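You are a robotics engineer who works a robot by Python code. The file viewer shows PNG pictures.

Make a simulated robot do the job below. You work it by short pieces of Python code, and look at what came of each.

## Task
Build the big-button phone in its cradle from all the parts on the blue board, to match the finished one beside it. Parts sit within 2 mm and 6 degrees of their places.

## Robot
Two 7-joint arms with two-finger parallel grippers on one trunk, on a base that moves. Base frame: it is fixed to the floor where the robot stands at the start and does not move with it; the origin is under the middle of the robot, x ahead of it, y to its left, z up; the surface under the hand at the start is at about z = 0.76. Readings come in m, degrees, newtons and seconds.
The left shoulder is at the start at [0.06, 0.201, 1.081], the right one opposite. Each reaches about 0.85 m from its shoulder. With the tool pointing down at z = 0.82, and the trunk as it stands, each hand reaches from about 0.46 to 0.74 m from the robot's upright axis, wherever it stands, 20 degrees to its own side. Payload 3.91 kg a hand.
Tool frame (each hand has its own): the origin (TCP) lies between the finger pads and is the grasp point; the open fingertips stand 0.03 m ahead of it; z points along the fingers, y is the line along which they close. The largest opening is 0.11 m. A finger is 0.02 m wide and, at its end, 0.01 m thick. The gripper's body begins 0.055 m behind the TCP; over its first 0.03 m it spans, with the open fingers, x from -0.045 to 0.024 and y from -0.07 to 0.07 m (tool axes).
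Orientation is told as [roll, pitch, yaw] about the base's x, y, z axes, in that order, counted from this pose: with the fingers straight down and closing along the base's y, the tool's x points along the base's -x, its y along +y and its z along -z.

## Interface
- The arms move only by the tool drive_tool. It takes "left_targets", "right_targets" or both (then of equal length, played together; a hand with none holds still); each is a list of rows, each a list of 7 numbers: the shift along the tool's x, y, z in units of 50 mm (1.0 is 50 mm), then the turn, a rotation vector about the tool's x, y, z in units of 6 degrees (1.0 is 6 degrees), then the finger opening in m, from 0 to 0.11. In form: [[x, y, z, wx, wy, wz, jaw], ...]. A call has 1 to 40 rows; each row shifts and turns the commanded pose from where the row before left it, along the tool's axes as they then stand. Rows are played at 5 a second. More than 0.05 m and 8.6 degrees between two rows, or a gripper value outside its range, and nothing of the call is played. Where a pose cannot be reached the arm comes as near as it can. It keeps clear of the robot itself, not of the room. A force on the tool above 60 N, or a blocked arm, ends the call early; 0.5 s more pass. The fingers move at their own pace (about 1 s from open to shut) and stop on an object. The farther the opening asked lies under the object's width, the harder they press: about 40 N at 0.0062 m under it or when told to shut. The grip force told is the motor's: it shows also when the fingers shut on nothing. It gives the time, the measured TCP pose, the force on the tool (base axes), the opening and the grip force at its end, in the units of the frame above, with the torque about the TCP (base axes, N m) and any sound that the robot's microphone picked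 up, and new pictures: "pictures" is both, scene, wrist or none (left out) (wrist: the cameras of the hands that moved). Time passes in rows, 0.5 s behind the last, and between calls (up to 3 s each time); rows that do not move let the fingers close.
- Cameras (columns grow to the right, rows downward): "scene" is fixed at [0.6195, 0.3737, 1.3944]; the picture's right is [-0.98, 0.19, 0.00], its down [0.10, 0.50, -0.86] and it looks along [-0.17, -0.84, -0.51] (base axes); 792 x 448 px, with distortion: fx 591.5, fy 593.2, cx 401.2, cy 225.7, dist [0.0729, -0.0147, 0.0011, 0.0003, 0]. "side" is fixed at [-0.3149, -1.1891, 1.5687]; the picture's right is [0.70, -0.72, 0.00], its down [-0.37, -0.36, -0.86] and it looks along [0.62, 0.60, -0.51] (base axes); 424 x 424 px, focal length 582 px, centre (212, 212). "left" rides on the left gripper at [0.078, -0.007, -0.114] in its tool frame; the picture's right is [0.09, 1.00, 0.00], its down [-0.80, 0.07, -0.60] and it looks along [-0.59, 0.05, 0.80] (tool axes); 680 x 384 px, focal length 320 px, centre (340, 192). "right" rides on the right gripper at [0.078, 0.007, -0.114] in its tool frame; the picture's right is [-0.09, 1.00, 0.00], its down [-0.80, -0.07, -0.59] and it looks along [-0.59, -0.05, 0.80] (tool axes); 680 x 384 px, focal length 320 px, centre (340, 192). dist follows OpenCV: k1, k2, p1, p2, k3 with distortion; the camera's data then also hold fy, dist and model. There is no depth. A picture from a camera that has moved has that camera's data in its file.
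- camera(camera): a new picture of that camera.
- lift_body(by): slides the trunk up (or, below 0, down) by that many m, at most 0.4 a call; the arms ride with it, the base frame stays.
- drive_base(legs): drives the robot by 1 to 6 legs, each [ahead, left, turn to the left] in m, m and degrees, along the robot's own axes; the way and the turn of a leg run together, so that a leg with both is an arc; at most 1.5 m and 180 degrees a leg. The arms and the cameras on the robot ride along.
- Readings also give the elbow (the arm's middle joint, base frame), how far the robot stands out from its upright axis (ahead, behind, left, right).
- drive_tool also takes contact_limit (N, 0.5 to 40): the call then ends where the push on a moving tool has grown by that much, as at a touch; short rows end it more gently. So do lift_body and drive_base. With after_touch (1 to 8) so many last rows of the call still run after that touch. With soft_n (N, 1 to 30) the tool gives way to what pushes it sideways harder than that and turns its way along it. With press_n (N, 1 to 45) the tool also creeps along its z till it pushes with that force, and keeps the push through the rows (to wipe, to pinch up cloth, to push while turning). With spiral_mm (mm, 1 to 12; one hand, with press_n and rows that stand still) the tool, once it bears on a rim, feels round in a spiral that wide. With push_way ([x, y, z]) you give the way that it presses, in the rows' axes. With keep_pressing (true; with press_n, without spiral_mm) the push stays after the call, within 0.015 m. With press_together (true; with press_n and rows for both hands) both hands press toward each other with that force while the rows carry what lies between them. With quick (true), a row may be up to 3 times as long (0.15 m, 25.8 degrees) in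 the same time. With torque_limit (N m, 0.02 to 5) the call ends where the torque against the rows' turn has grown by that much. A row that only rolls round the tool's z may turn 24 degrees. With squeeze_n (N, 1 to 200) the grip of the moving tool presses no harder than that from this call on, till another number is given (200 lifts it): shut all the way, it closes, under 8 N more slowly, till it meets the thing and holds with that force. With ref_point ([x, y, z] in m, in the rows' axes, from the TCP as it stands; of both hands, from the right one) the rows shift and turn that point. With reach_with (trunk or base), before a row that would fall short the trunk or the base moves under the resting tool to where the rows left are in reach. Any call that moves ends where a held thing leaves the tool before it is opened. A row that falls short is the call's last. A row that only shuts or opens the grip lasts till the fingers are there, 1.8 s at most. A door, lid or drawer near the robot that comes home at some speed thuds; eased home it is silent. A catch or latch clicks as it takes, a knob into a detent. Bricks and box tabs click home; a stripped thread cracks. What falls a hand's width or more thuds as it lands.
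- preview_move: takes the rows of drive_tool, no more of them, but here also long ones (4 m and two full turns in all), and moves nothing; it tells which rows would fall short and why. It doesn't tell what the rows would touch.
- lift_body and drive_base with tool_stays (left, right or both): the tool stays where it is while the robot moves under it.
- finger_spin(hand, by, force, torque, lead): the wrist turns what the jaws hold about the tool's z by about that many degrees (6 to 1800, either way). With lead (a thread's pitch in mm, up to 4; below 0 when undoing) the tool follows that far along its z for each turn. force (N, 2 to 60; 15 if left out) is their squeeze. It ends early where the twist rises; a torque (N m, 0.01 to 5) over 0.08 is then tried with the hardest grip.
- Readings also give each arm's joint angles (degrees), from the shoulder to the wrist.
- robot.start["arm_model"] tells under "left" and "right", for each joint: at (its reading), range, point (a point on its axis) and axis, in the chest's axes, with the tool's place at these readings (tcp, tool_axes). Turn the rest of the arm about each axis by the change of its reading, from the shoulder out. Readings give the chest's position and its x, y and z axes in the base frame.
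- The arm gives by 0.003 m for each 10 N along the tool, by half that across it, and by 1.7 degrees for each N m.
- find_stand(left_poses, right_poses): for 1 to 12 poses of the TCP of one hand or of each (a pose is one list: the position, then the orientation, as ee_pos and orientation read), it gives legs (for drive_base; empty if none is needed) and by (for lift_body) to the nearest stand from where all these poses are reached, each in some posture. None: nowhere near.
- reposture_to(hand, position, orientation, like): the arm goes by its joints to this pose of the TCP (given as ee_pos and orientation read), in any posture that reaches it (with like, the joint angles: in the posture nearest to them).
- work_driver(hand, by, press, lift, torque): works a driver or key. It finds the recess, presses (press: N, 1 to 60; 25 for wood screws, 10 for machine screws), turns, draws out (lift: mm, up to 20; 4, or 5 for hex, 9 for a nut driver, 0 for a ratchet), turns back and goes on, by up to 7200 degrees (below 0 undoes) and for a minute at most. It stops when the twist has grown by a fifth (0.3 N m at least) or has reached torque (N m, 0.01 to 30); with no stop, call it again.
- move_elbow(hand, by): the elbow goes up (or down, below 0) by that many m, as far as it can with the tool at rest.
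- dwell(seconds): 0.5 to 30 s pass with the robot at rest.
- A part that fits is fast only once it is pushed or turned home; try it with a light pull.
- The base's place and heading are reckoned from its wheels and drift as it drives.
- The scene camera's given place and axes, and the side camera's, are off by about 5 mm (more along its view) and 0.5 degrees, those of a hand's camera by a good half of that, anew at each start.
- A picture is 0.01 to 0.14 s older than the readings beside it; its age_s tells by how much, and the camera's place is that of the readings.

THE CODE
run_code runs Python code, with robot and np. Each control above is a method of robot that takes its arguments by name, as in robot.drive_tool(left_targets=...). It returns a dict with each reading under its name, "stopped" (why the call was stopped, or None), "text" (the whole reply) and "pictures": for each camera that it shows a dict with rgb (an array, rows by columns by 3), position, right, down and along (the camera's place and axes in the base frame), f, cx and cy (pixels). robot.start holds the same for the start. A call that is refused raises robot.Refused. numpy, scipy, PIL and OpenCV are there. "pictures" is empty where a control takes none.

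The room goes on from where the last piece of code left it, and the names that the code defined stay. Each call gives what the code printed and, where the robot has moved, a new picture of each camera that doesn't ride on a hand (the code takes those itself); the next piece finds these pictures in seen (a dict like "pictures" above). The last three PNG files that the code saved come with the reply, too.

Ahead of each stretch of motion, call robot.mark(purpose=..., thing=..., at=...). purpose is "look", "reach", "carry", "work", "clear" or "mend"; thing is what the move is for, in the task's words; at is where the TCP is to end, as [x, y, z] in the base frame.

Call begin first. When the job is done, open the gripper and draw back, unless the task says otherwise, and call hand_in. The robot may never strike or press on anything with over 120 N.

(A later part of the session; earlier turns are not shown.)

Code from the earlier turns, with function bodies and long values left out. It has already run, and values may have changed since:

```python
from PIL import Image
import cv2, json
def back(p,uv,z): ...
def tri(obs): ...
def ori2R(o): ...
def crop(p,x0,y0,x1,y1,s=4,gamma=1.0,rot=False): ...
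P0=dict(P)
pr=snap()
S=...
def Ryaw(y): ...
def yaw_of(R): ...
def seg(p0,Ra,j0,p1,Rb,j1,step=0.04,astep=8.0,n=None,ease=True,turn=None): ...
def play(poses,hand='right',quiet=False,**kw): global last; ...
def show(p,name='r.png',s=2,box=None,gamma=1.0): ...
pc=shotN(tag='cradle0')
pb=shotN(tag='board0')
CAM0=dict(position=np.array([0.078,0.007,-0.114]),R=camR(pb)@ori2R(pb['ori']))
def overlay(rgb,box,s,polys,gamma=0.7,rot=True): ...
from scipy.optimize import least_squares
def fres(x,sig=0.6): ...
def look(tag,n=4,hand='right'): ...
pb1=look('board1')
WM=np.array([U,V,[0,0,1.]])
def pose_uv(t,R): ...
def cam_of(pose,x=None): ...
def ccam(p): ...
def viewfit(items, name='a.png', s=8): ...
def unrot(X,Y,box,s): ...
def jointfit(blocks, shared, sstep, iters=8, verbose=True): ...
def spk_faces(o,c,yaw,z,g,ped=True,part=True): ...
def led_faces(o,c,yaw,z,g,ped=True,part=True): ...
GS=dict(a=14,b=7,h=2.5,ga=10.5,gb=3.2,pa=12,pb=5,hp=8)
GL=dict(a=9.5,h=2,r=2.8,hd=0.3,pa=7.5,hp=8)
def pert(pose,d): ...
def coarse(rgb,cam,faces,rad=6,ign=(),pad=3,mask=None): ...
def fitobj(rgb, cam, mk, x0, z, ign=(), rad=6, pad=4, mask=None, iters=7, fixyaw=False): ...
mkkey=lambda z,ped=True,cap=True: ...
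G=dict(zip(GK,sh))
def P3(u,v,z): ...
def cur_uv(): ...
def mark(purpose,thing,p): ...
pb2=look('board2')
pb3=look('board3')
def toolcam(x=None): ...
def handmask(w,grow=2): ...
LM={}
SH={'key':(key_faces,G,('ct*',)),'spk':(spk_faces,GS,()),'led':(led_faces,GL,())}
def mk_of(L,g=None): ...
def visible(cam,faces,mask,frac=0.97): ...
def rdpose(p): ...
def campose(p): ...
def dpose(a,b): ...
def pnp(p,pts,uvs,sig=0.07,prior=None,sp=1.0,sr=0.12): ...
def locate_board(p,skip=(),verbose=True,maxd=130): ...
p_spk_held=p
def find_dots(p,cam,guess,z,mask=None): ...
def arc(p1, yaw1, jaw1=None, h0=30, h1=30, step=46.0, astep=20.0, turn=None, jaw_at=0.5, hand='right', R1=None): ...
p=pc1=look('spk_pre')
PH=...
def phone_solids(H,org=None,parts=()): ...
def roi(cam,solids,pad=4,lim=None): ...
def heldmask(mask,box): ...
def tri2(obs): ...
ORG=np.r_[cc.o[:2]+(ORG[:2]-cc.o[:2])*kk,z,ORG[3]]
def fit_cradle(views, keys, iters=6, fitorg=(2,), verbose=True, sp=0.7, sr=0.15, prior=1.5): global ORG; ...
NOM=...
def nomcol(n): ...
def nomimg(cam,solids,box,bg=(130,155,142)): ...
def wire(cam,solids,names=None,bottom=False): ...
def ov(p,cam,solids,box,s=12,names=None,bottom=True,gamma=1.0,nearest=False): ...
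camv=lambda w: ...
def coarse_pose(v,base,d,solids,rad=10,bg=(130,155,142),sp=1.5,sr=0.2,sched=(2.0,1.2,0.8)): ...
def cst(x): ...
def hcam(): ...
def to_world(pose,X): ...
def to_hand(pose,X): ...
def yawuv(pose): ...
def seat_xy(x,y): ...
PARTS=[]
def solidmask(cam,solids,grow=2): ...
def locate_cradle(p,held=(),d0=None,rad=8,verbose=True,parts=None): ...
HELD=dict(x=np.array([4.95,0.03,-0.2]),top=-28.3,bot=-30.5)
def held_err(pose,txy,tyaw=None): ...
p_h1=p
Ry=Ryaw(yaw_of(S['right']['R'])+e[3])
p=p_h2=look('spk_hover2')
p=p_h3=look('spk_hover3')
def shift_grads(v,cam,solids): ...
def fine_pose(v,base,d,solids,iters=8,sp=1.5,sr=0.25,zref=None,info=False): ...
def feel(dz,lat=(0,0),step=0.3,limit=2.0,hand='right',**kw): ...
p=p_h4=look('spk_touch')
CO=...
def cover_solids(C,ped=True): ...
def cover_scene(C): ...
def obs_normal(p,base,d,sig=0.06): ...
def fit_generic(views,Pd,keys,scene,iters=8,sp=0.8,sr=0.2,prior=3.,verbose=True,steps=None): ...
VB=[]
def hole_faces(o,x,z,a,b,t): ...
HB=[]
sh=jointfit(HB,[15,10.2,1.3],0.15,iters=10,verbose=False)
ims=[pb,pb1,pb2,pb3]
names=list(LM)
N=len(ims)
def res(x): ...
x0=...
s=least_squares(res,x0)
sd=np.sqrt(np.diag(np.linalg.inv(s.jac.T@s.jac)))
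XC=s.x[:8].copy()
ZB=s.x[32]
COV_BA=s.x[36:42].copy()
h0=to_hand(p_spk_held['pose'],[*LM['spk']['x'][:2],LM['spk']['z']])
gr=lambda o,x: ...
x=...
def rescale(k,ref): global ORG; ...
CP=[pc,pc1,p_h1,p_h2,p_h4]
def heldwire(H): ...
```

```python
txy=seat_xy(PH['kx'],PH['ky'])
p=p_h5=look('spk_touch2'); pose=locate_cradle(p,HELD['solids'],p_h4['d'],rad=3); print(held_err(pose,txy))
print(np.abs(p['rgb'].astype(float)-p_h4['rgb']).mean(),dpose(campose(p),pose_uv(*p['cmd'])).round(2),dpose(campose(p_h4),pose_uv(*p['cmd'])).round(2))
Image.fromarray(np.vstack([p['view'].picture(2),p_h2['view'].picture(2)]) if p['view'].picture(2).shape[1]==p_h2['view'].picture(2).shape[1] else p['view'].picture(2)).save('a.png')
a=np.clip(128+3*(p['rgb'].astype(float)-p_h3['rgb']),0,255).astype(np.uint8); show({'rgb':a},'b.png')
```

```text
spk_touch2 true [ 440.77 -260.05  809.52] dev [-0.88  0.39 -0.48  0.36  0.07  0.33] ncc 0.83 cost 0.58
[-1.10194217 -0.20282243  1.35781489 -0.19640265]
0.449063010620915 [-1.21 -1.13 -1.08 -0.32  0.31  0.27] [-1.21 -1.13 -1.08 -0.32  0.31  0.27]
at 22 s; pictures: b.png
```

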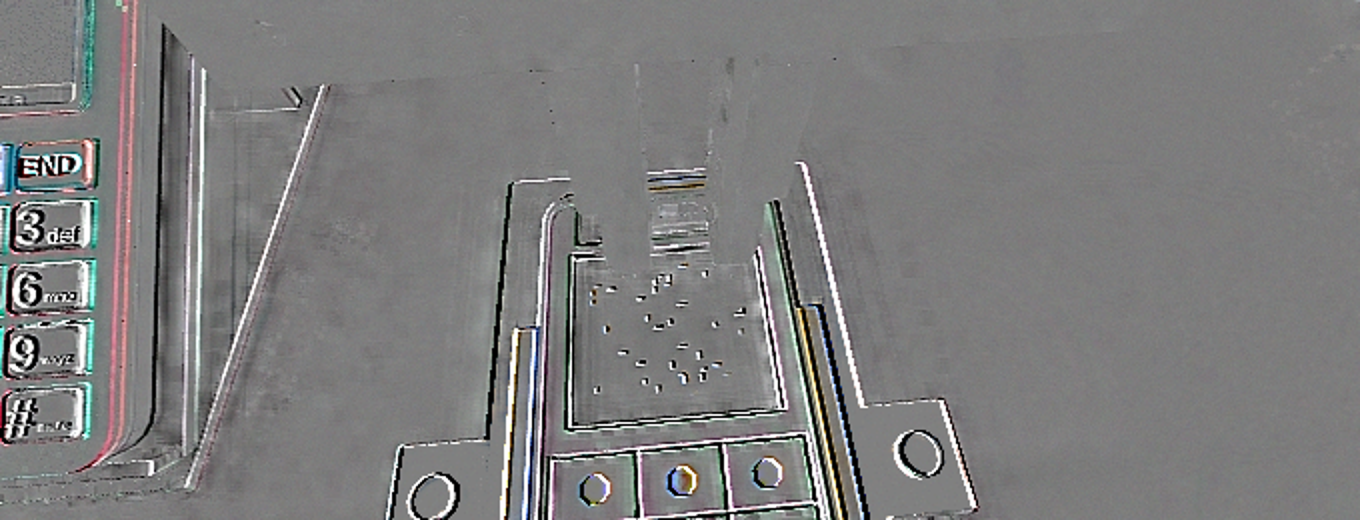

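```python
base=pose_uv(*p['cmd']); so=phone_solids(PH)
for d0 in ([-0.89,0.85,-0.3,-0.43,0.0,0.33],[-0.89,0.6,-0.3,-0.1,0.0,0.33]):
    d,c=fine_pose(p['view'],base,d0,so,iters=12); print(d.round(2),c,held_err(pert(base,d),txy).round(2))
d,c=fine_pose(p['view'],base,p_h4['d'],so,iters=1); A=p['view'].picture(2)
d,c=fine_pose(p['view'],base,[-0.89,0.85,-0.3,-0.43,0.0,0.33],so,iters=8); B=p['view'].picture(2)
Image.fromarray(np.vstack([A,B])).save('c.png')
```

```text
[-0.88  0.38 -0.49  0.37  0.07  0.32] 0.5695487845064537 [-1.1  -0.2   1.35 -0.19]
[-0.87  0.38 -0.5   0.36  0.08  0.32] 0.580180526981606 [-1.11 -0.2   1.34 -0.19]
at 22 s; pictures: none, as the robot has not moved
```

```python
def vpic(v,z=3):
    e=np.clip(128+2*v.E*(v.W0[...,None]>0),0,255)
    return cv2.resize(e.astype(np.uint8)[::-1,::-1],None,fx=z,fy=z,interpolation=cv2.INTER_NEAREST)
Image.fromarray(vpic(p['view'],4)).save('a.png'); Image.fromarray(vpic(p_h2['view'],4)).save('b.png')
```

```text
at 22 s; pictures: a.png, b.png
```

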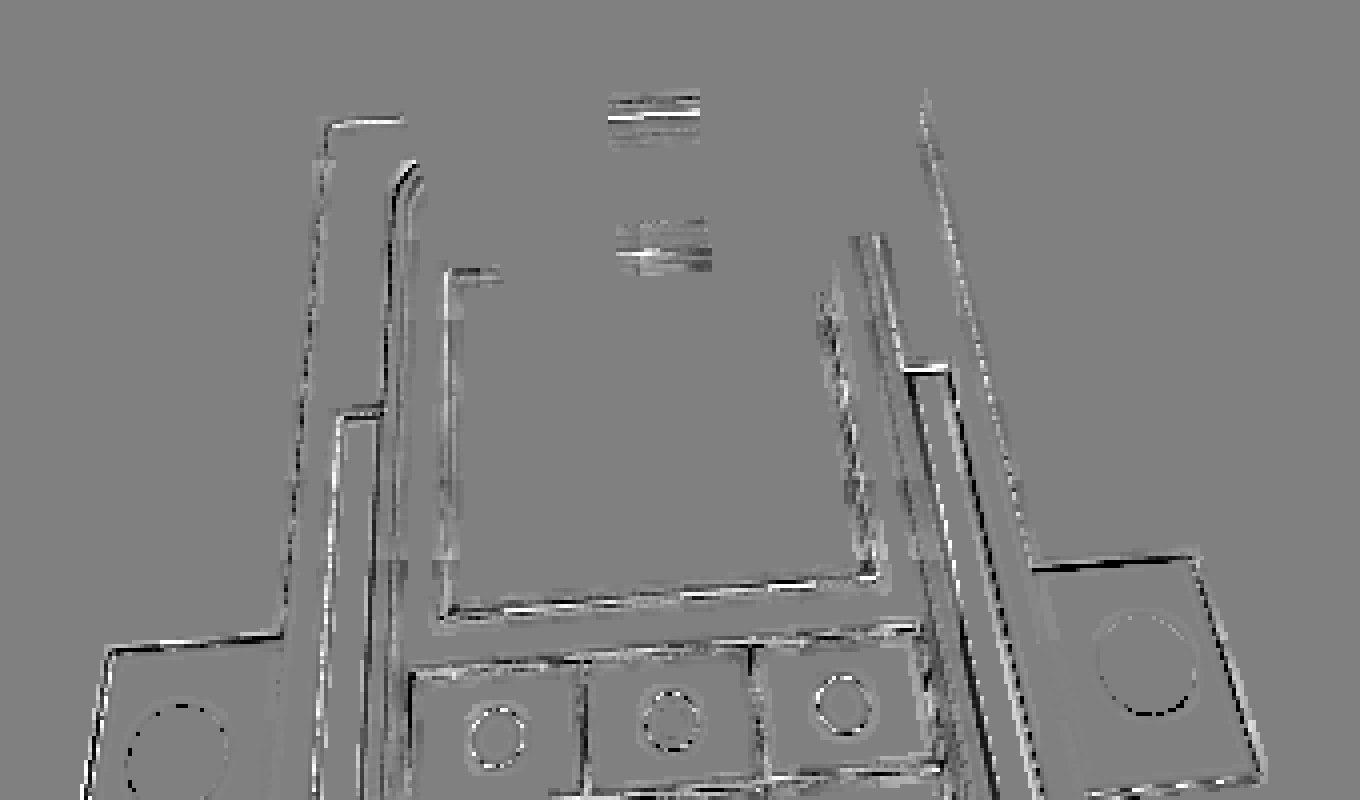

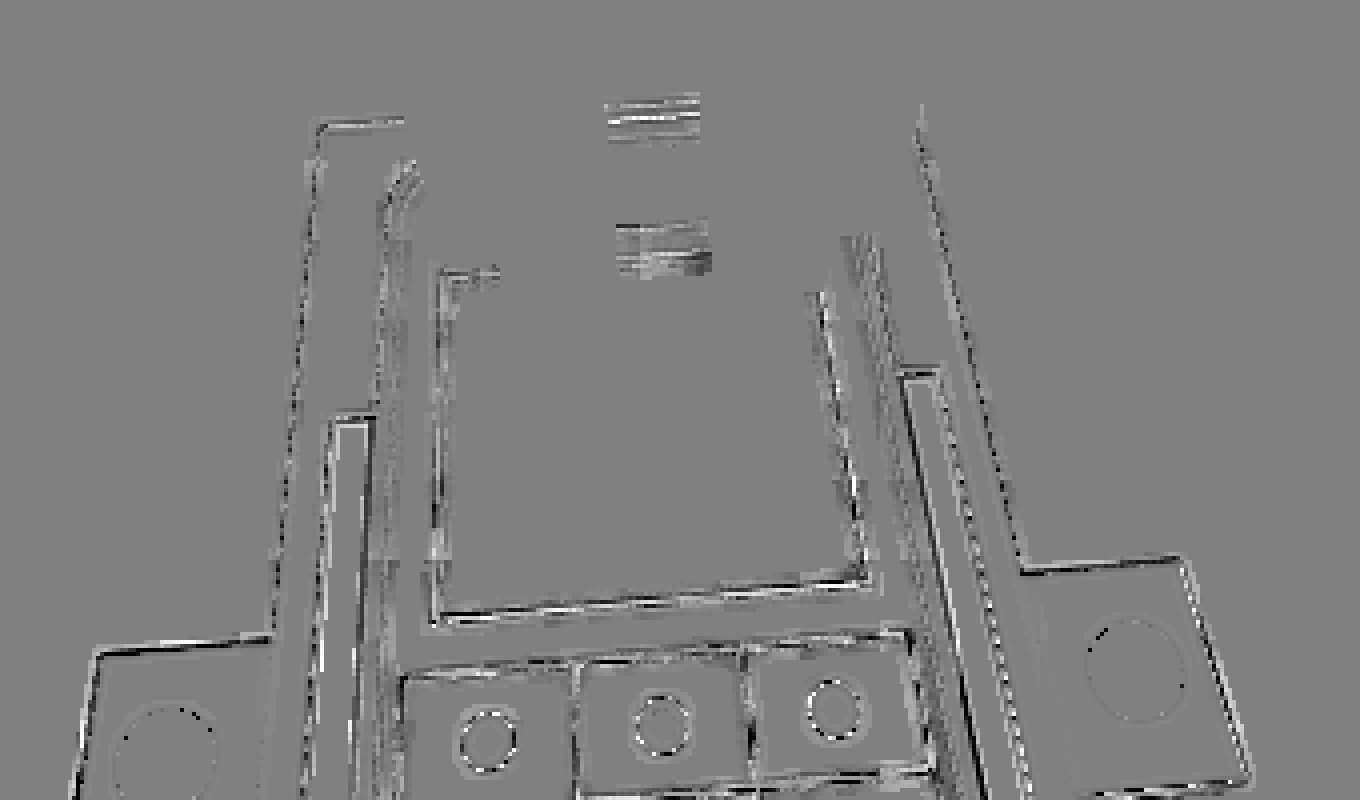

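```python
ORG[3]=-1.18
CORG=ORG.copy()
def xf(solids,org):
    return [dict(s,poly=place(s['poly'],org[:2],org[3]),holes=[place(h,org[:2],org[3]) for h in s['holes']],z0=s['z0']+org[2],z1=s['z1']+org[2],yaw=s['yaw']+org[3]) for s in solids]
_ps=phone_solids
def local_solids(H):
    L=_ps(H,np.zeros(4)); cr=('pl','tab','bolt*','bar')
    return [s for s in L if s['name'] in cr],[s for s in L if s['name'] not in cr]
def scene(org=None,parts=None,H=None):
    a,b=local_solids(H or PH)
    return xf(a,CORG)+xf(b+list(PARTS if parts is None else parts),ORG if org is None else org)
def base_of(p):
    t,R=pose_uv(*p['cmd']); return t,campose(p)[1]
def fine9(v,base,d,org0,parts=None,iters=10,sp=1.5,sr=0.1,so_=(0.3,0.3,0.2),info=False):
    d=np.r_[d,np.zeros(3)] if len(d)==6 else np.array(d,float); pw=np.r_[[1/sp**2]*3,[1/sr**2]*3,1/np.array(so_)**2]; S0=35.**2
    yy,xx=np.mgrid[v.box[1]:v.box[3],v.box[0]:v.box[2]]+0.5
    og=lambda d:org0+np.array([d[6],d[7],0,d[8]])
    for it in range(iters):
        cam=cam_of(pert(base,d)); so=scene(og(d),parts); c=v.fitcol(cam,so); gx,gy=shift_grads(v,cam,so)
        ph=1-solidmask(cam,[s for s in so if s['name']=='sh'],1)[v.box[1]:v.box[3],v.box[0]:v.box[2]]
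        d_=cam.ray(np.stack([xx,yy],-1)); zz=ORG[2]+np.where(ph>0,1.5,-7.); X=cam.o+d_*((zz-cam.o[2])/d_[...,2])[...,None]; uv0=cam.proj(X); J=[]
        for k in range(6):
            du=(cam_of(pert(base,d[:6]+np.eye(6)[k]*0.01)).proj(X)-uv0)/0.01; J.append(gx*du[...,0]+gy*du[...,1])
        rel=X-org0[:3]
        for dX in (np.array([1,0,0.]),np.array([0,1,0.]),np.radians(1)*np.stack([-rel[...,1],rel[...,0],0*zz],-1)):
            du=(cam.proj(X+0.01*dX)-uv0)/0.01; J.append(ph*(gx*du[...,0]+gy*du[...,1]))
        J=v.project_out(np.stack(J,-1)[:,:,None,:]); m=v.W>0
        Jw=(J[m][:,0]*np.sqrt(v.W[m])[:,None]).astype(float); r_=v.E[m][:,0]*np.sqrt(v.W[m])
        A=Jw.T@Jw/S0+np.diag(pw); dd=np.linalg.solve(A,Jw.T@r_/S0-pw*d); d=d+1.3*dd
        if info: print(it,round(c,4),d.round(2))
        if np.abs(dd).max()<0.012: break
    return d,og(d),c
def locate_cradle(p,held=(),d0=None,rad=8,verbose=True,parts=None,update=True):
    global ORG
    parts=list(PARTS if parts is None else parts); base=base_of(p); so=scene(None,parts)
    m=handmask(p['w'])*(solidmask(hcam(),held) if len(held) else 1)
    v=View(p['rgb'],roi(cam_of(base),so,6),m)
    d=np.zeros(6); 
    if d0 is not None: d[:3]=d0[:3]
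    d,n=coarse_pose(v,base,d,so,rad=rad,sched=(1.5,0.8) if rad>3 else (0.9,),sr=0.05)
    d,org,c=fine9(v,base,d,ORG.copy(),parts)
    if update: ORG=org
    p.update(pose=pert(base,d),d=d[:6],view=v,parts=parts,held=list(held),org=org)
    if verbose: print(p['tag'],'true',p['pose'][0].round(2),'dev',d[:6].round(2),'phone',(org-CORG)[[0,1,3]].round(2),'ncc %.2f cost %.2f'%(n,c))
    return p['pose']
for p in (pc,pc1,p_h1,p_h2,p_h3,p_h5):
    pose=locate_cradle(p,HELD['solids'] if p is not pc else (),p['d'],rad=3); print('   ',held_err(pose,seat_xy(PH['kx'],PH['ky'])).round(2))
```

```text
cradle0 true [ 375.8  -261.73  864.29] dev [ 0.8   0.27 -0.71 -0.02 -0.23  0.03] phone [ 0.07 -0.03  0.01] ncc 0.89 cost 0.48
    [63.87  1.38 56.13 -0.76]
spk_pre true [ 438.35 -258.63  823.92] dev [-0.5   1.58 -0.08  0.07 -0.06 -0.03] phone [ 0.06 -0.02 -0.02] ncc 0.83 cost 0.48
    [ 1.41 -1.55 15.75  0.24]
spk_hover true [ 440.87 -261.05  810.13] dev [-0.71  0.74  0.64  0.04 -0.09  0.03] phone [ 0.04 -0.06  0.01] ncc 0.85 cost 0.52
    [-1.14  0.8   1.95 -0.27]
spk_hover2 true [ 441.11 -260.84  809.81] dev [-0.54  0.2   1.55  0.02 -0.08  0.02] phone [ 0.08 -0.04 -0.01] ncc 0.84 cost 0.52
    [-1.36  0.62  1.64 -0.24]
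spk_hover3 true [ 441.03 -260.67  809.82] dev [-0.62  0.37  1.56  0.03 -0.07  0.03] phone [ 0.09 -0.03  0.03] ncc 0.84 cost 0.53
    [-1.26  0.5   1.65 -0.22]
spk_touch2 true [ 441.09 -259.72  809.45] dev [-0.56  0.72 -0.55  0.04 -0.15 -0.1 ] phone [0.28 0.14 0.16] ncc 0.81 cost 0.52
    [-1.1  -0.12  1.27 -0.09]
at 22 s; pictures: none, as the robot has not moved
```

```python
def track_spk(p):
    x,it=fitobj(p['rgb'],hcam(),gr,[HELD['x'][0],0,0],h0[2],rad=0,pad=2,mask=handmask(p['w'],0)); return x
HELD['x'][0]=5.0
e=held_err(p_h5['pose'],seat_xy(PH['kx'],PH['ky']))
c=cur_uv()+[e[0],e[1],1.3]
r=play([(P3(*(cur_uv()+[0,0,1.0])),Ry,0.0),(P3(*c),Ry,0.0),(P3(*c),Ry,0.0)])
p=p_h6=look('spk_h6'); pose=locate_cradle(p,HELD['solids'],p_h5['d'],rad=3); print(held_err(pose,seat_xy(PH['kx'],PH['ky'])).round(2),track_spk(p))
```

```text
t 22.4 pos [ 0.3244 -0.3946  0.8118] err mm [-0.6  1.   0.5] ori [-0.2, 0.1, -20.7] F [1.0, 0.2, -0.2] w 0.0134 g 6.2 | stop: None ["right joints allow a turn about the tool's z of: [270.0, -210.0]"]
spk_h6 true [ 441.26 -259.47  811.39] dev [ 0.59  1.08  0.09 -0.01 -0.1  -0.04] phone [0.29 0.18 0.14] ncc 0.81 cost 0.50
[-1.15 -0.31  3.22 -0.08] [ 5.12297397  0.1228073  -1.7266523 ]
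at 22 s; pictures: scene, side
```

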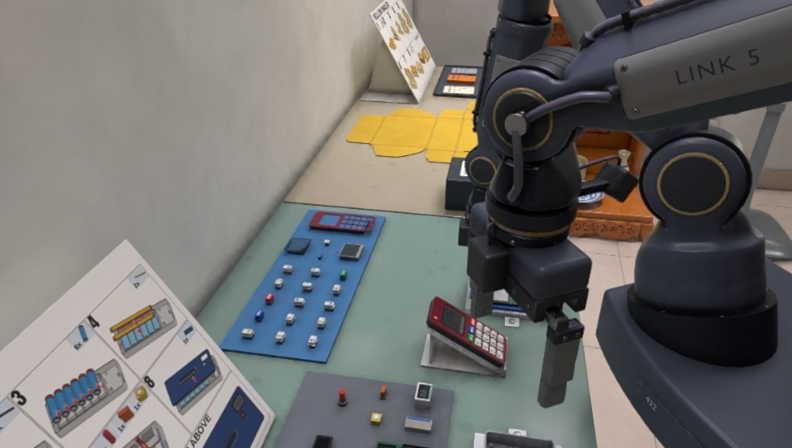

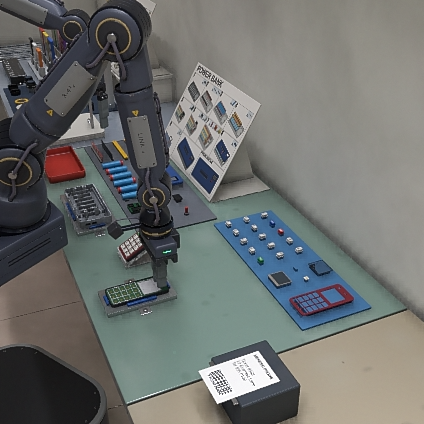

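```python
c=cur_uv()+[0,0,-1.5]
r=play([(P3(*c),Ry,0.0)]*2)
p=p_h7=look('spk_h7'); pose=locate_cradle(p,HELD['solids'],p_h5['d'],rad=3); print(held_err(pose,seat_xy(PH['kx'],PH['ky'])).round(2),track_spk(p))
```

```text
t 23.2 pos [ 0.3242 -0.3937  0.8101] err mm [-0.8  1.9  0.3] ori [-0.2, 0.1, -20.7] F [0.1, 0.6, -0.4] w 0.0134 g 6.6 | stop: None ["right joints allow a turn about the tool's z of: [270.0, -210.0]"]
spk_h7 true [ 440.22 -259.59  809.7 ] dev [-0.45  0.96 -0.1   0.09 -0.16  0.03] phone [0.29 0.23 0.22] ncc 0.81 cost 0.50
[-0.11 -0.05  1.53 -0.03] [ 5.13396003  0.10171137 -0.8283407 ]
at 23 s; pictures: scene, side
```

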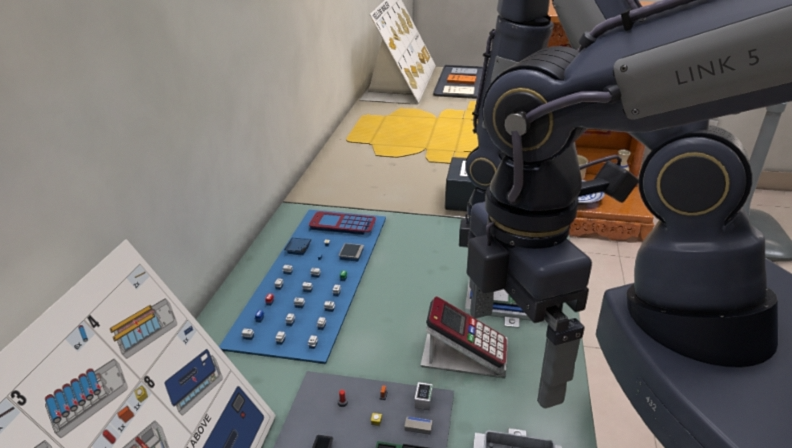

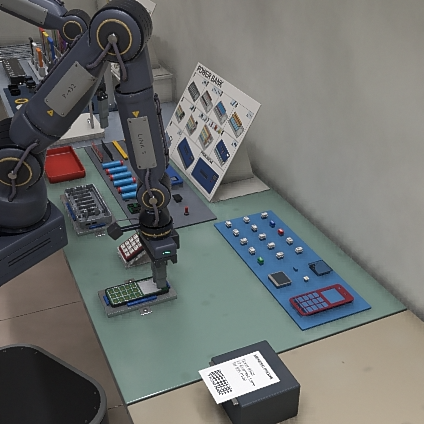

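```python
mark('clear','earpiece',S['right']['p'])
r=play([(S['right']['p'],Ry,0.018)]*2)
p=p_h8=look('spk_rel'); pose=locate_cradle(p,HELD['solids'],p_h7['d'],rad=0)
cam=cam_of(pose); zt=ORG[2]+PH['zf']+2.2
x,it=fitobj(p['rgb'],cam,lambda o,x:flat(place(rect(GS['gb'],GS['ga'],GS['gb']/2-0.01),x,x[2]),zt+0.05,'g'),[*seat_xy(PH['kx'],PH['ky']),ORG[3]],zt,rad=3,pad=2,mask=handmask(p['w'],0))
print('off seat',x[:2]-seat_xy(PH['kx'],PH['ky']),x[2]-ORG[3])
im=Image.new('RGB',(1560,1100)); im.paste(crop(p_h7,310,130,375,165,15,0.5,True),(0,0)); im.paste(crop(p,310,130,375,165,15,0.5,True),(0,550)); im.crop((0,0,980,1100)).save('a.png')
```

```text
t 24.2 pos [ 0.3242 -0.3932  0.8103] err mm [-0.8  2.4  0.5] ori [-0.2, -0.2, -20.6] F [-0.6, -0.6, 0.2] w 0.0187 g 0.0 | stop: None ["right joints allow a turn about the tool's z of: [270.0, -210.0]"]
spk_rel true [ 440.03 -259.2   809.89] dev [-0.64  1.36  0.09  0.01 -0.12 -0.01] phone [0.31 0.21 0.22] ncc 0.73 cost 0.50
off seat [-0.06682589 -0.32585501] 0.3128624800176826
at 24 s; pictures: scene, side, a.png
```

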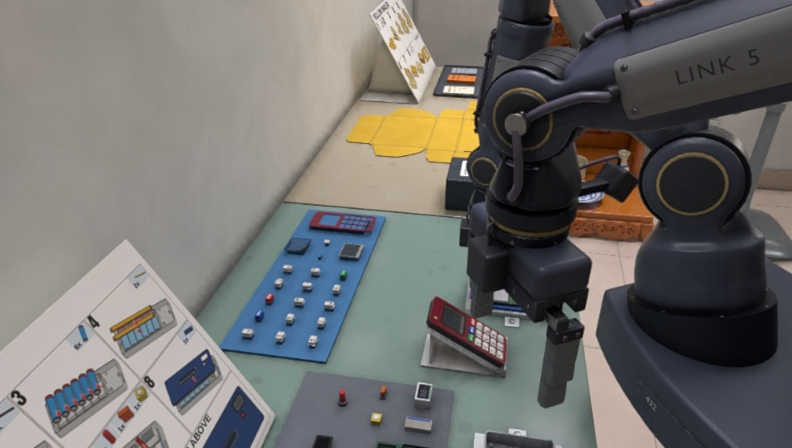

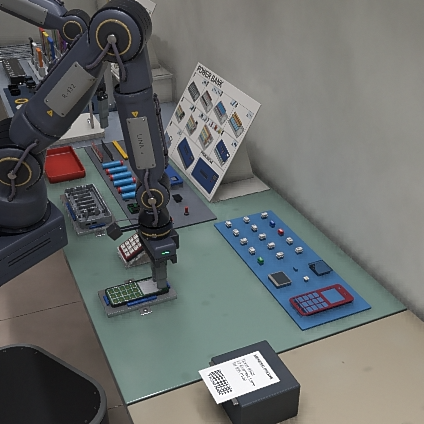

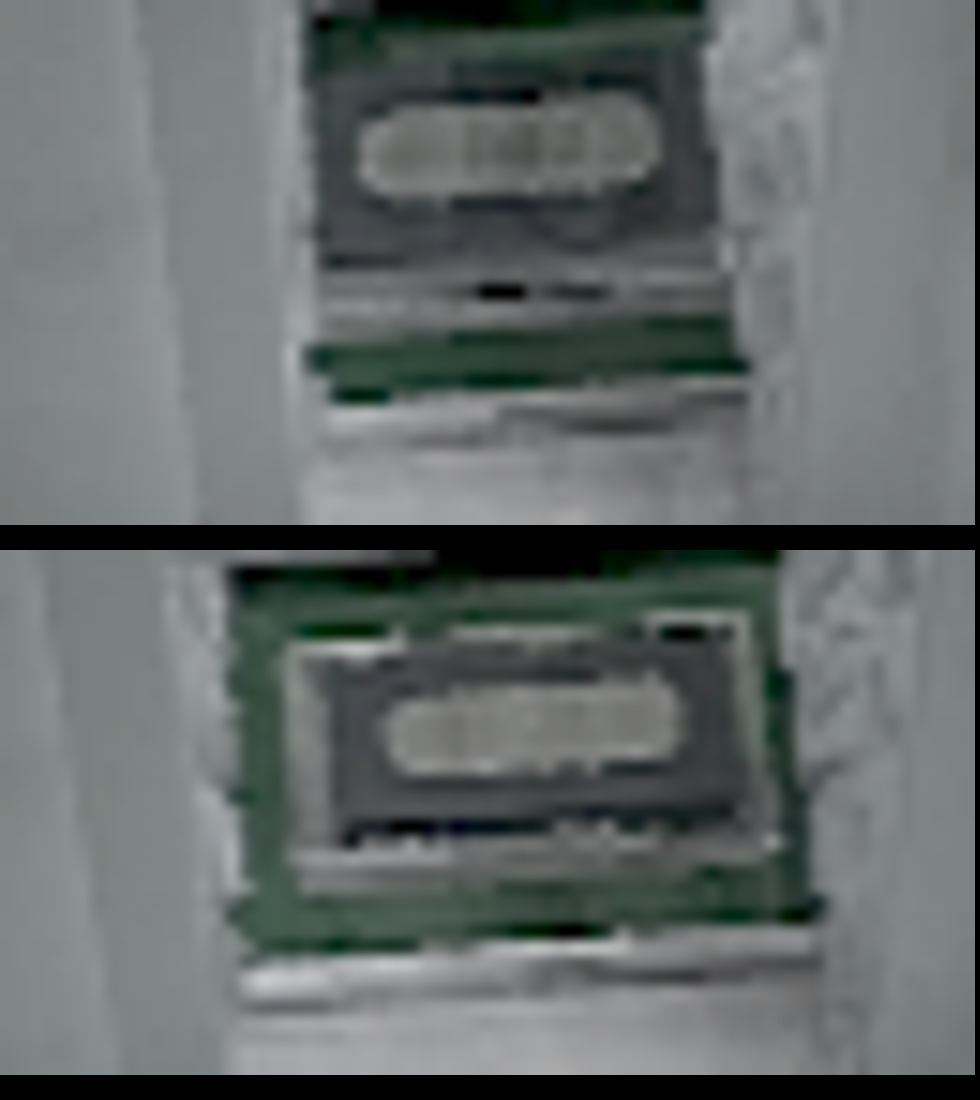

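```python
def to_phone(X,org=None):
    org=ORG if org is None else org; return place(np.array([np.array(X[:2])-org[:2]]),[0,0],-org[3])[0]
xs_=to_phone(x); print(xs_)
PARTS.append(solid(place(rect(6.3,13.8),xs_,0),0.3,2.5,'spk')); PARTS.append(solid(place(rect(3,10,1.49),xs_,0),2.5,2.56,'gr',sides=False))
print('card',[(WM@tri([(P0['scene'],a),(P0['side'],b)])[0]).round(3) for a,b in (((275,417),(213,197)),((126,240),(262,103)))])
print('wall',[(WM@back(P0['side'],uv,0.76)).round(3) for uv in ((405,308),(330,240))])
pr['cmd']=(np.array([0.437,-0.3443,1.0509]),ori2R([0.1,0.1,10.1])); pr['w']=0.11; pr['tag']='high'
for L in LM.values(): L['n']=1
LM.pop('spk'); 
pose=locate_board(pr,maxd=1000)
cam=cam_of(pose); zk=LM['0']['z']
new={'#':(794.8,-100.8,90),'MENU':(793.7,-144.3,0),'n9':(790.4,-274.3,90),'m0':(744,-99.5,0),'8':(742.8,-142.8,0),'a0':(692.5,-98.5,0),'a1':(691.5,-142,0),'a2':(690.5,-185,90),'4':(689.5,-228.5,0),'CALL':(688.5,-272,180)}
items=[]
for k,g in new.items():
    LM[k]=dict(kind='key',x=np.array(g,float)+[0,0,-1.3],z=zk,n=0); mk,ign=mk_of(LM[k])
    if visible(cam,mk(cam.o,LM[k]['x']),handmask(0.11)):
        x,it=fitobj(pr['rgb'],cam,mk,LM[k]['x'],zk,ign,rad=3,pad=3,fixyaw=True); LM[k]['x']=x; items.append(it); print(k,x.round(1))
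viewfit(items,'a.png',7)
```

```text
[83.10743693 -4.19490996]
card [array([0.716, 0.04 , 0.774]), array([0.862, 0.031, 1.028])]
wall [array([ 0.898, -0.541,  0.76 ]), array([ 0.91 , -0.257,  0.76 ])]
high true [ 532.74 -176.4  1045.84] dev [ 4.34 -2.32 -5.06 -0.1  -0.05 -0.01] res {'5': 0.04, 'END': 0.1, 'led': 0.05}
# [ 795.7 -100.9   88.7]
MENU [ 793.9 -144.6   -1.3]
m0 [743.8 -99.9  -1.3]
8 [ 742.6 -143.2   -1.3]
a0 [692.6 -98.4  -1.3]
a1 [ 691.4 -141.7   -1.3]
a2 [ 690.4 -185.1   88.7]
4 [ 689.2 -228.4   -1.3]
CALL [ 688.3 -271.7  178.7]
at 24 s; pictures: a.png
```

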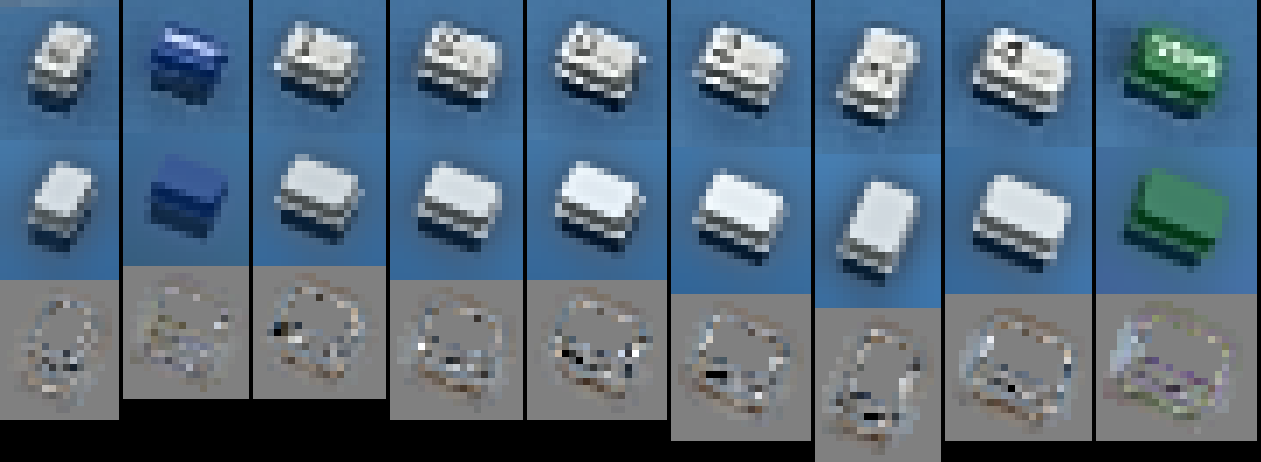

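```python
sc=12.5/PH['pu']; print(sc)
cp=CAM0['position']*1000+XC[:3]; tip=np.array([0,0,30.]); XC[:3]=tip+(cp-tip)*sc-CAM0['position']*1000; print(XC)
ref=np.array([741.5,-328.3,ZB])
for L in LM.values():
    X=ref+(np.r_[L['x'][:2],L['z']]-ref)*sc; L['x'][:2]=X[:2]; L['z']=X[2]
for g in (G,GS,GL):
    for k in g: g[k]*=sc
COV_BA[0]*=sc; COV_BA[1:3]=ref[:2]+(COV_BA[1:3]-ref[:2])*sc; COV_BA[4:]*=sc
ref=np.array([440.5,-260,ORG[2]+PH['hs']])
for k in PH: PH[k]*=sc
ORG[:3]=ref+(ORG[:3]-ref)*sc; CORG[:3]=ref+(CORG[:3]-ref)*sc
for s_ in PARTS: s_['poly']=s_['poly']*sc; s_['z0']*=sc; s_['z1']*=sc
PH['ky']=-4.05
print({k:round(float(v),2) for k,v in G.items()},ORG)
def ped_faces(o,c,yaw,z,g,**k): return prism(place(rect(g['pb'],g['pa']),c,yaw),z-g['hp'],z,o,'p',yaw=yaw)
SH['ped']=(ped_faces,G,())
BIMG=[pb,pb1,pb2,pb3]
def locate_board(p,skip=(),verbose=True,maxd=135,d0=None,rad=5,keep=True):
    base=base_of(p); cam=cam_of(pert(base,np.r_[np.zeros(3) if d0 is None else d0[:3],0,0,0])); mask=handmask(p['w']); p['obs']={}; p['yaws']={}; p['items']={}
    for k,L in LM.items():
        if k in skip or np.linalg.norm(L['x'][:2]-base[0][:2])>maxd: continue
        mk,ign=mk_of(L)
        if not visible(cam,mk(cam.o,L['x']),mask): continue
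        x,it=fitobj(p['rgb'],cam,mk,L['x'],L['z'],ign,rad=rad,mask=mask,iters=5,fixyaw=L['kind']=='ped')
        p['obs'][k]=cam.proj([x[0],x[1],L['z']]); p['yaws'][k]=x[2]; p['items'][k]=it
    ks=list(p['obs']); pts=np.array([[*LM[k]['x'][:2],LM[k]['z']] for k in ks])
    sig=np.array([0.5 if LM[k]['n']==0 else 0.15 if LM[k]['kind']=='ped' else 0.08 for k in ks])[:,None]
    p['pose'],e=pnp(p,pts,np.array([p['obs'][k] for k in ks]),sig=sig,prior=base,sp=2.0,sr=0.1); p['d']=dpose(p['pose'],base)
    cam=cam_of(p['pose'])
    if sum(LM[k]['n']>0 for k in ks)>=2:
        for k in ks:
            if LM[k]['n']==0: LM[k]['x'][:2]=cam.back(p['obs'][k],LM[k]['z'])[:2]; LM[k]['n']=1
    if keep and not any(p is q for q in BIMG): BIMG.append(p)
    if verbose: print(p['tag'],'true',p['pose'][0].round(2),'dev',p['d'].round(2),'res',{k:round(float(np.hypot(*v)),2) for k,v in zip(ks,e)})
    return p['pose']
for p in (pb,pb1,pb2,pb3): locate_board(p,maxd=240)
locate_board(pr,maxd=1000,keep=False)
for p in (pc,p_h7): locate_cradle(p,HELD['solids'] if p is not pc else (),p['d'],rad=3,parts=[],update=p is p_h7)
```

```text
1.012996512915334
[-1.34003279 -0.77629204  1.25423003 -0.05551519 -0.30560045  0.16390642 -0.52934502  0.59542647]
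{'a': 14.42, 'b': 9.49, 'r': 1.53, 'A': 15.59, 'B': 11.16, 'tf': 0.61, 'h': 5.73, 'pa': 13.77, 'pb': 8.83, 'hp': 7.7} [ 360.94467694 -254.49084542  777.68437253   -0.96360078]
board0 true [ 742.63 -314.83  865.64] dev [ 0.63  0.17  0.64 -0.07 -0.04  0.02] res {'0': 0.06, '*': 0.02, '5': 0.04, '7': 0.08, 'END': 0.04, 'led': 0.02, '#': 0.34, 'MENU': 0.03, '8': 0.12}
board1 true [ 745.82 -328.62  817.81] dev [-0.18  0.88 -0.19 -0.09 -0.08  0.04] res {'0': 0.05, '*': 0.04, '5': 0.03, '7': 0.04, 'END': 0.02, 'led': 0.01}
board2 true [ 742.36 -329.91  800.15] dev [ 0.36 -0.91  0.15 -0.06 -0.03  0.  ] res {'0': 0.05, '*': 0.04, '5': 0.01, 'END': 0.04, 'led': 0.03}
board3 true [ 741.46 -329.19  794.57] dev [-0.54 -0.19  0.57 -0.01 -0.01  0.08] res {'0': 0.01, '*': 0.02, 'END': 0.0, 'led': 0.01}
high true [ 530.27 -173.97 1049.21] dev [ 1.87  0.11 -1.69 -0.04 -0.04  0.03] res {'5': 5.21, 'END': 0.13, 'led': 0.07, 'MENU': 0.09, 'm0': 0.06, '8': 0.09, 'a0': 0.05, 'a1': 0.09, 'a2': 0.11, '4': 0.12, 'CALL': 0.14}
cradle0 true [ 374.98 -261.7   865.  ] dev [-0.02  0.3  -0.   -0.04 -0.23  0.02] phone [0.1  0.   0.02] ncc 0.90 cost 0.48
spk_h7 true [ 440.21 -259.59  809.7 ] dev [-0.46  0.97 -0.1   0.09 -0.16  0.03] phone [0.29 0.23 0.21] ncc 0.85 cost 0.50
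at 24 s; pictures: none, as the robot has not moved
```

```python
DEVB=np.array([-0.4,0.0,0.4]); DEVC=np.array([-0.5,0.8,0.3])
def Rphi(phi): return Ryaw(phi-20)
def cur_phi(): return PHI
PHI=yaw_of(S['right']['R'])+20
def rot2(v,a): return place(np.array([v],float),[0,0],a)[0]
def fly(p1,phi,jaw=None,h0=30,h1=22,hold=1,**kw):
    global PHI
    poses=arc(p1,phi-20,jaw,h0=h0,h1=h1,turn=phi-PHI); poses+=[poses[-1]]*hold
    r=play(poses,**kw); PHI=phi; return r
def nudge(d,dphi=0,n=None,jaw=None,hold=1,**kw):
    global PHI
    d=np.array(d,float); PHI+=dphi; s=S['right']
    n=n or int(np.clip(np.ceil(np.linalg.norm(d)/3.0),1,6))
    poses=seg(s['p'],s['R'],s['jaw'],P3(*(cur_uv()+d)),Rphi(PHI),s['jaw'] if jaw is None else jaw,n=n,ease=n>2)
    return play(poses+[poses[-1]]*hold,**kw)
def part_seen(p,name):
    L=LM[name]
    return np.r_[cam_of(p['pose']).back(p['obs'][name],L['z'])[:2],p['yaws'][name]] if name in p['obs'] else L['x'].copy()
def grip_err(p,name,depth,off,x=None):
    x=part_seen(p,name) if x is None else x
    X=to_world(p['pose'],[off[0],off[1],-30+depth]); return np.r_[x[:2],LM[name]['z']]-X
def approach(name,thing,turn,depth,off,jaw,h0=30):
    L=LM[name]; phi=L['x'][2]+turn; phi=phi if -211<phi<169 else phi-360*np.sign(phi)
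    tgt=np.r_[L['x'][:2]-rot2(off,phi),L['z']-depth+30]
    mark('reach',thing,P3(*tgt))
    fly(tgt-DEVB+[0,0,9],phi,jaw,h0=h0)
    p=look(name+'_pre'); locate_board(p,d0=DEVB); e=grip_err(p,name,depth,off); print('to go',e.round(2),'yaw',round(p['yaws'].get(name,np.nan)-L['x'][2],2))
    return p,e
p,e=approach('led','lamp on the blue board',0,1.1,(3.5,0.08),0.016)
show(p); show(p,'r2.png',8,(250,60,440,220))
```

```text
t 26.8 pos [ 0.5685 -0.6065  0.8111] err mm [-1.2 -0.9 -1.1] ori [0.1, -0.1, -20.7] F [-0.2, 0.0, -1.0] w 0.0166 g 0.1 | stop: None ["right joints allow a turn about the tool's z of: [210.0, -160.0]"]
led_pre true [ 742.06 -374.78  811.63] dev [-0.41 -0.59 -0.53 -0.02  0.01  0.04] res {'0': 0.0, 'led': 0.01, 'n9': 0.23}
to go [ 0.    0.62 -8.07] yaw -0.61
at 27 s; pictures: scene, side, r.png, r2.png
```

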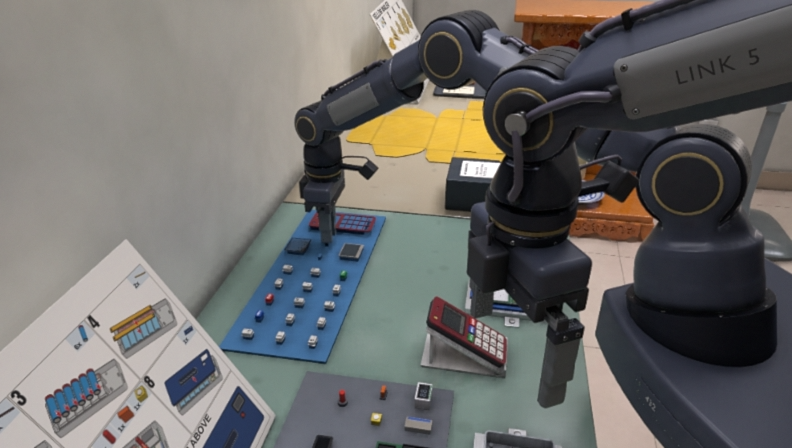

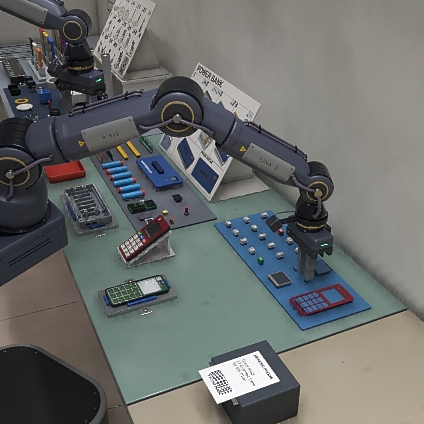

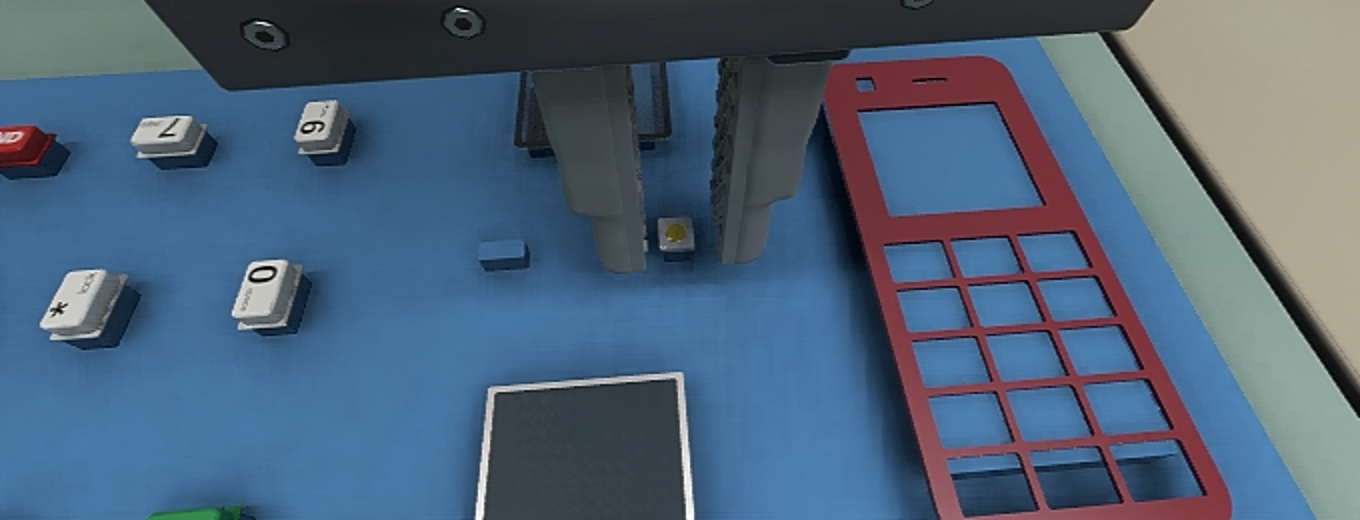

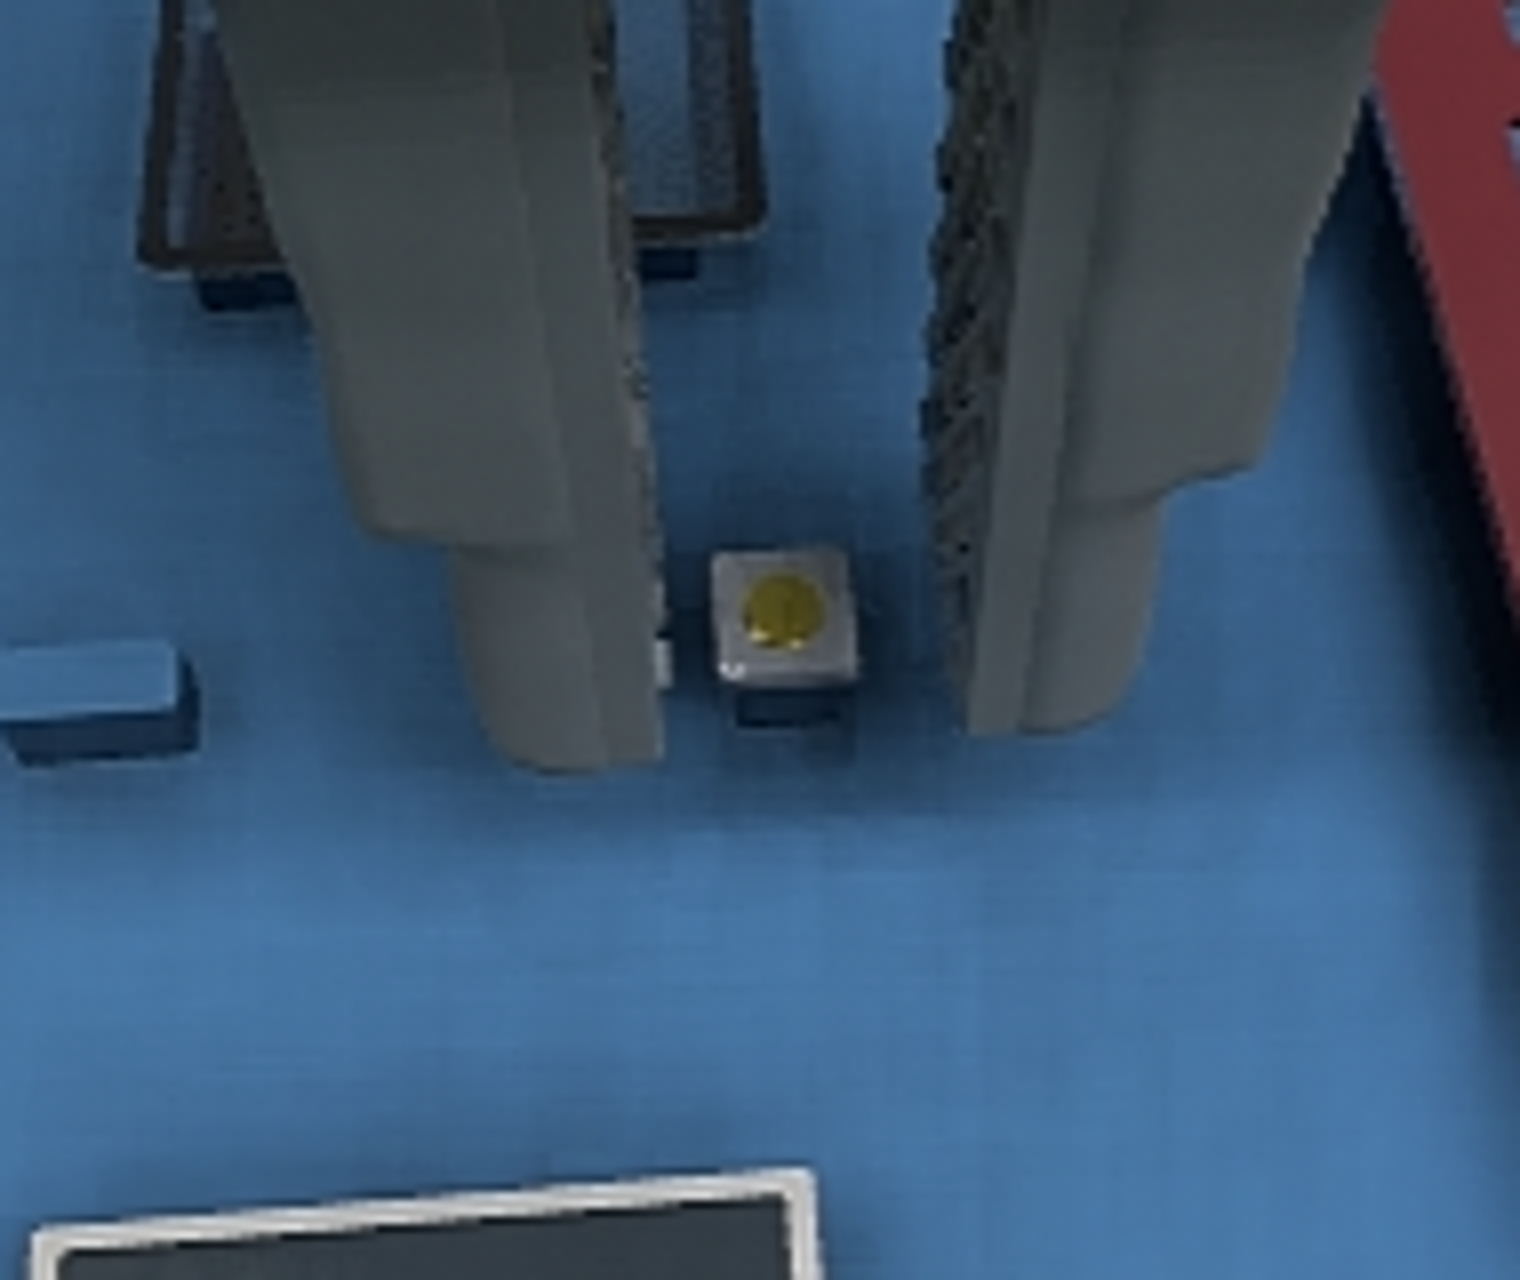

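```python
GH=dict(a=15.55,b=10.6,t=1.4)
SH['hole']=(lambda o,c,yaw,z,g,**k:hole_faces(o,[c[0],c[1],yaw],z,g['a'],g['b'],g['t']),GH,())
for i,j in ((0,0),(0,2),(3,0),(3,2),(1,1)):
    c=place(np.array([[(2-i)*COV_BA[4],(1-j)*COV_BA[5]]]),COV_BA[1:3],COV_BA[3])[0]
    LM['h%d%d'%(i,j)]=dict(kind='hole',x=np.r_[c,COV_BA[3]],z=ZB+COV_BA[0],n=1)
_fitobj=fitobj
def locate_board(p,skip=(),verbose=True,maxd=135,d0=None,rad=5,keep=True):
    base=base_of(p); cam=cam_of(pert(base,np.r_[np.zeros(3) if d0 is None else d0[:3],0,0,0])); mask=handmask(p['w']); p['obs']={}; p['yaws']={}; p['items']={}
    for k,L in LM.items():
        if k in skip or np.linalg.norm(L['x'][:2]-base[0][:2])>maxd: continue
        mk,ign=mk_of(L)
        if not visible(cam,mk(cam.o,L['x']),mask): continue
        x,it=fitobj(p['rgb'],cam,mk,L['x'],L['z'],ign,rad=rad,mask=mask,iters=5,fixyaw=L['kind'] in('ped','hole'),pad=2 if L['kind']=='hole' else 4)
        p['obs'][k]=cam.proj([x[0],x[1],L['z']]); p['yaws'][k]=x[2]; p['items'][k]=it
    ks=list(p['obs']); pts=np.array([[*LM[k]['x'][:2],LM[k]['z']] for k in ks])
    sig=np.array([0.5 if LM[k]['n']==0 else 0.15 if LM[k]['kind']in('ped','hole') else 0.08 for k in ks])[:,None]
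    p['pose'],e=pnp(p,pts,np.array([p['obs'][k] for k in ks]),sig=sig,prior=base,sp=2.0,sr=0.1); p['d']=dpose(p['pose'],base)
    cam=cam_of(p['pose'])
    if sum(LM[k]['n']>0 for k in ks)>=2:
        for k in ks:
            if LM[k]['n']==0: LM[k]['x'][:2]=cam.back(p['obs'][k],LM[k]['z'])[:2]; LM[k]['n']=1
    if keep and not any(p is q for q in BIMG): BIMG.append(p)
    if verbose: print(p['tag'],'true',p['pose'][0].round(2),'dev',p['d'].round(2),'res',' '.join('%s:%.2f'%(k,np.hypot(*v)) for k,v in zip(ks,e)))
    return p['pose']
locate_board(p,d0=p['d']); e=grip_err(p,'led',1.1,(3.5,0.08)); print(e)
cam=cam_of(p['pose']); fn=lambda x,s:(cam,prism(place(rect(s[0],s[1]),x,-1.5),ZB,ZB+s[2],cam.o,'p',yaw=-1.5))
b=dict(x=np.array([746.8,-328.2]),step=0.15,fn=fn); b['patch']=Patch(p['rgb'],*fn(b['x'],[4.5,11.7,8])); print(jointfit([b],[4.5,11.7,8],0.2,iters=12,verbose=False),b['x'])
r=nudge(e+[0,0,0.25])
p=look('led_at'); locate_board(p,d0=p_h7['d']*0); e=grip_err(p,'led',1.1,(3.5,0.08)); print('to go',e.round(2))
```

```text
led_pre true [ 742.   -374.76  811.59] dev [-0.47 -0.57 -0.57 -0.03 -0.03  0.02] res 0:0.04 led:0.10 n9:0.02 h00:0.06 h02:0.03 h30:0.12 h32:0.06 h11:0.03
[ 0.00430854  0.62755893 -8.03484622]
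[ 5.09768176 11.69222928  6.95035978] [ 747.00414638 -328.21963277]
t 27.9 pos [ 0.5692 -0.6038  0.8048] err mm [-0.7  1.2  0.4] ori [0.0, -0.2, -20.7] F [-0.2, 0.2, 0.8] w 0.0166 g 0.0 | stop: None ["right joints allow a turn about the tool's z of: [210.0, -160.0]"]
led_at true [ 742.81 -373.07  803.83] dev [ 0.33  0.49 -0.55  0.05 -0.06  0.  ] res 0:0.02 led:0.09 h00:0.10 h02:0.06 h30:0.10 h32:0.07 h11:0.04
to go [-0.82 -1.03 -0.28]
at 28 s; pictures: scene, side
```

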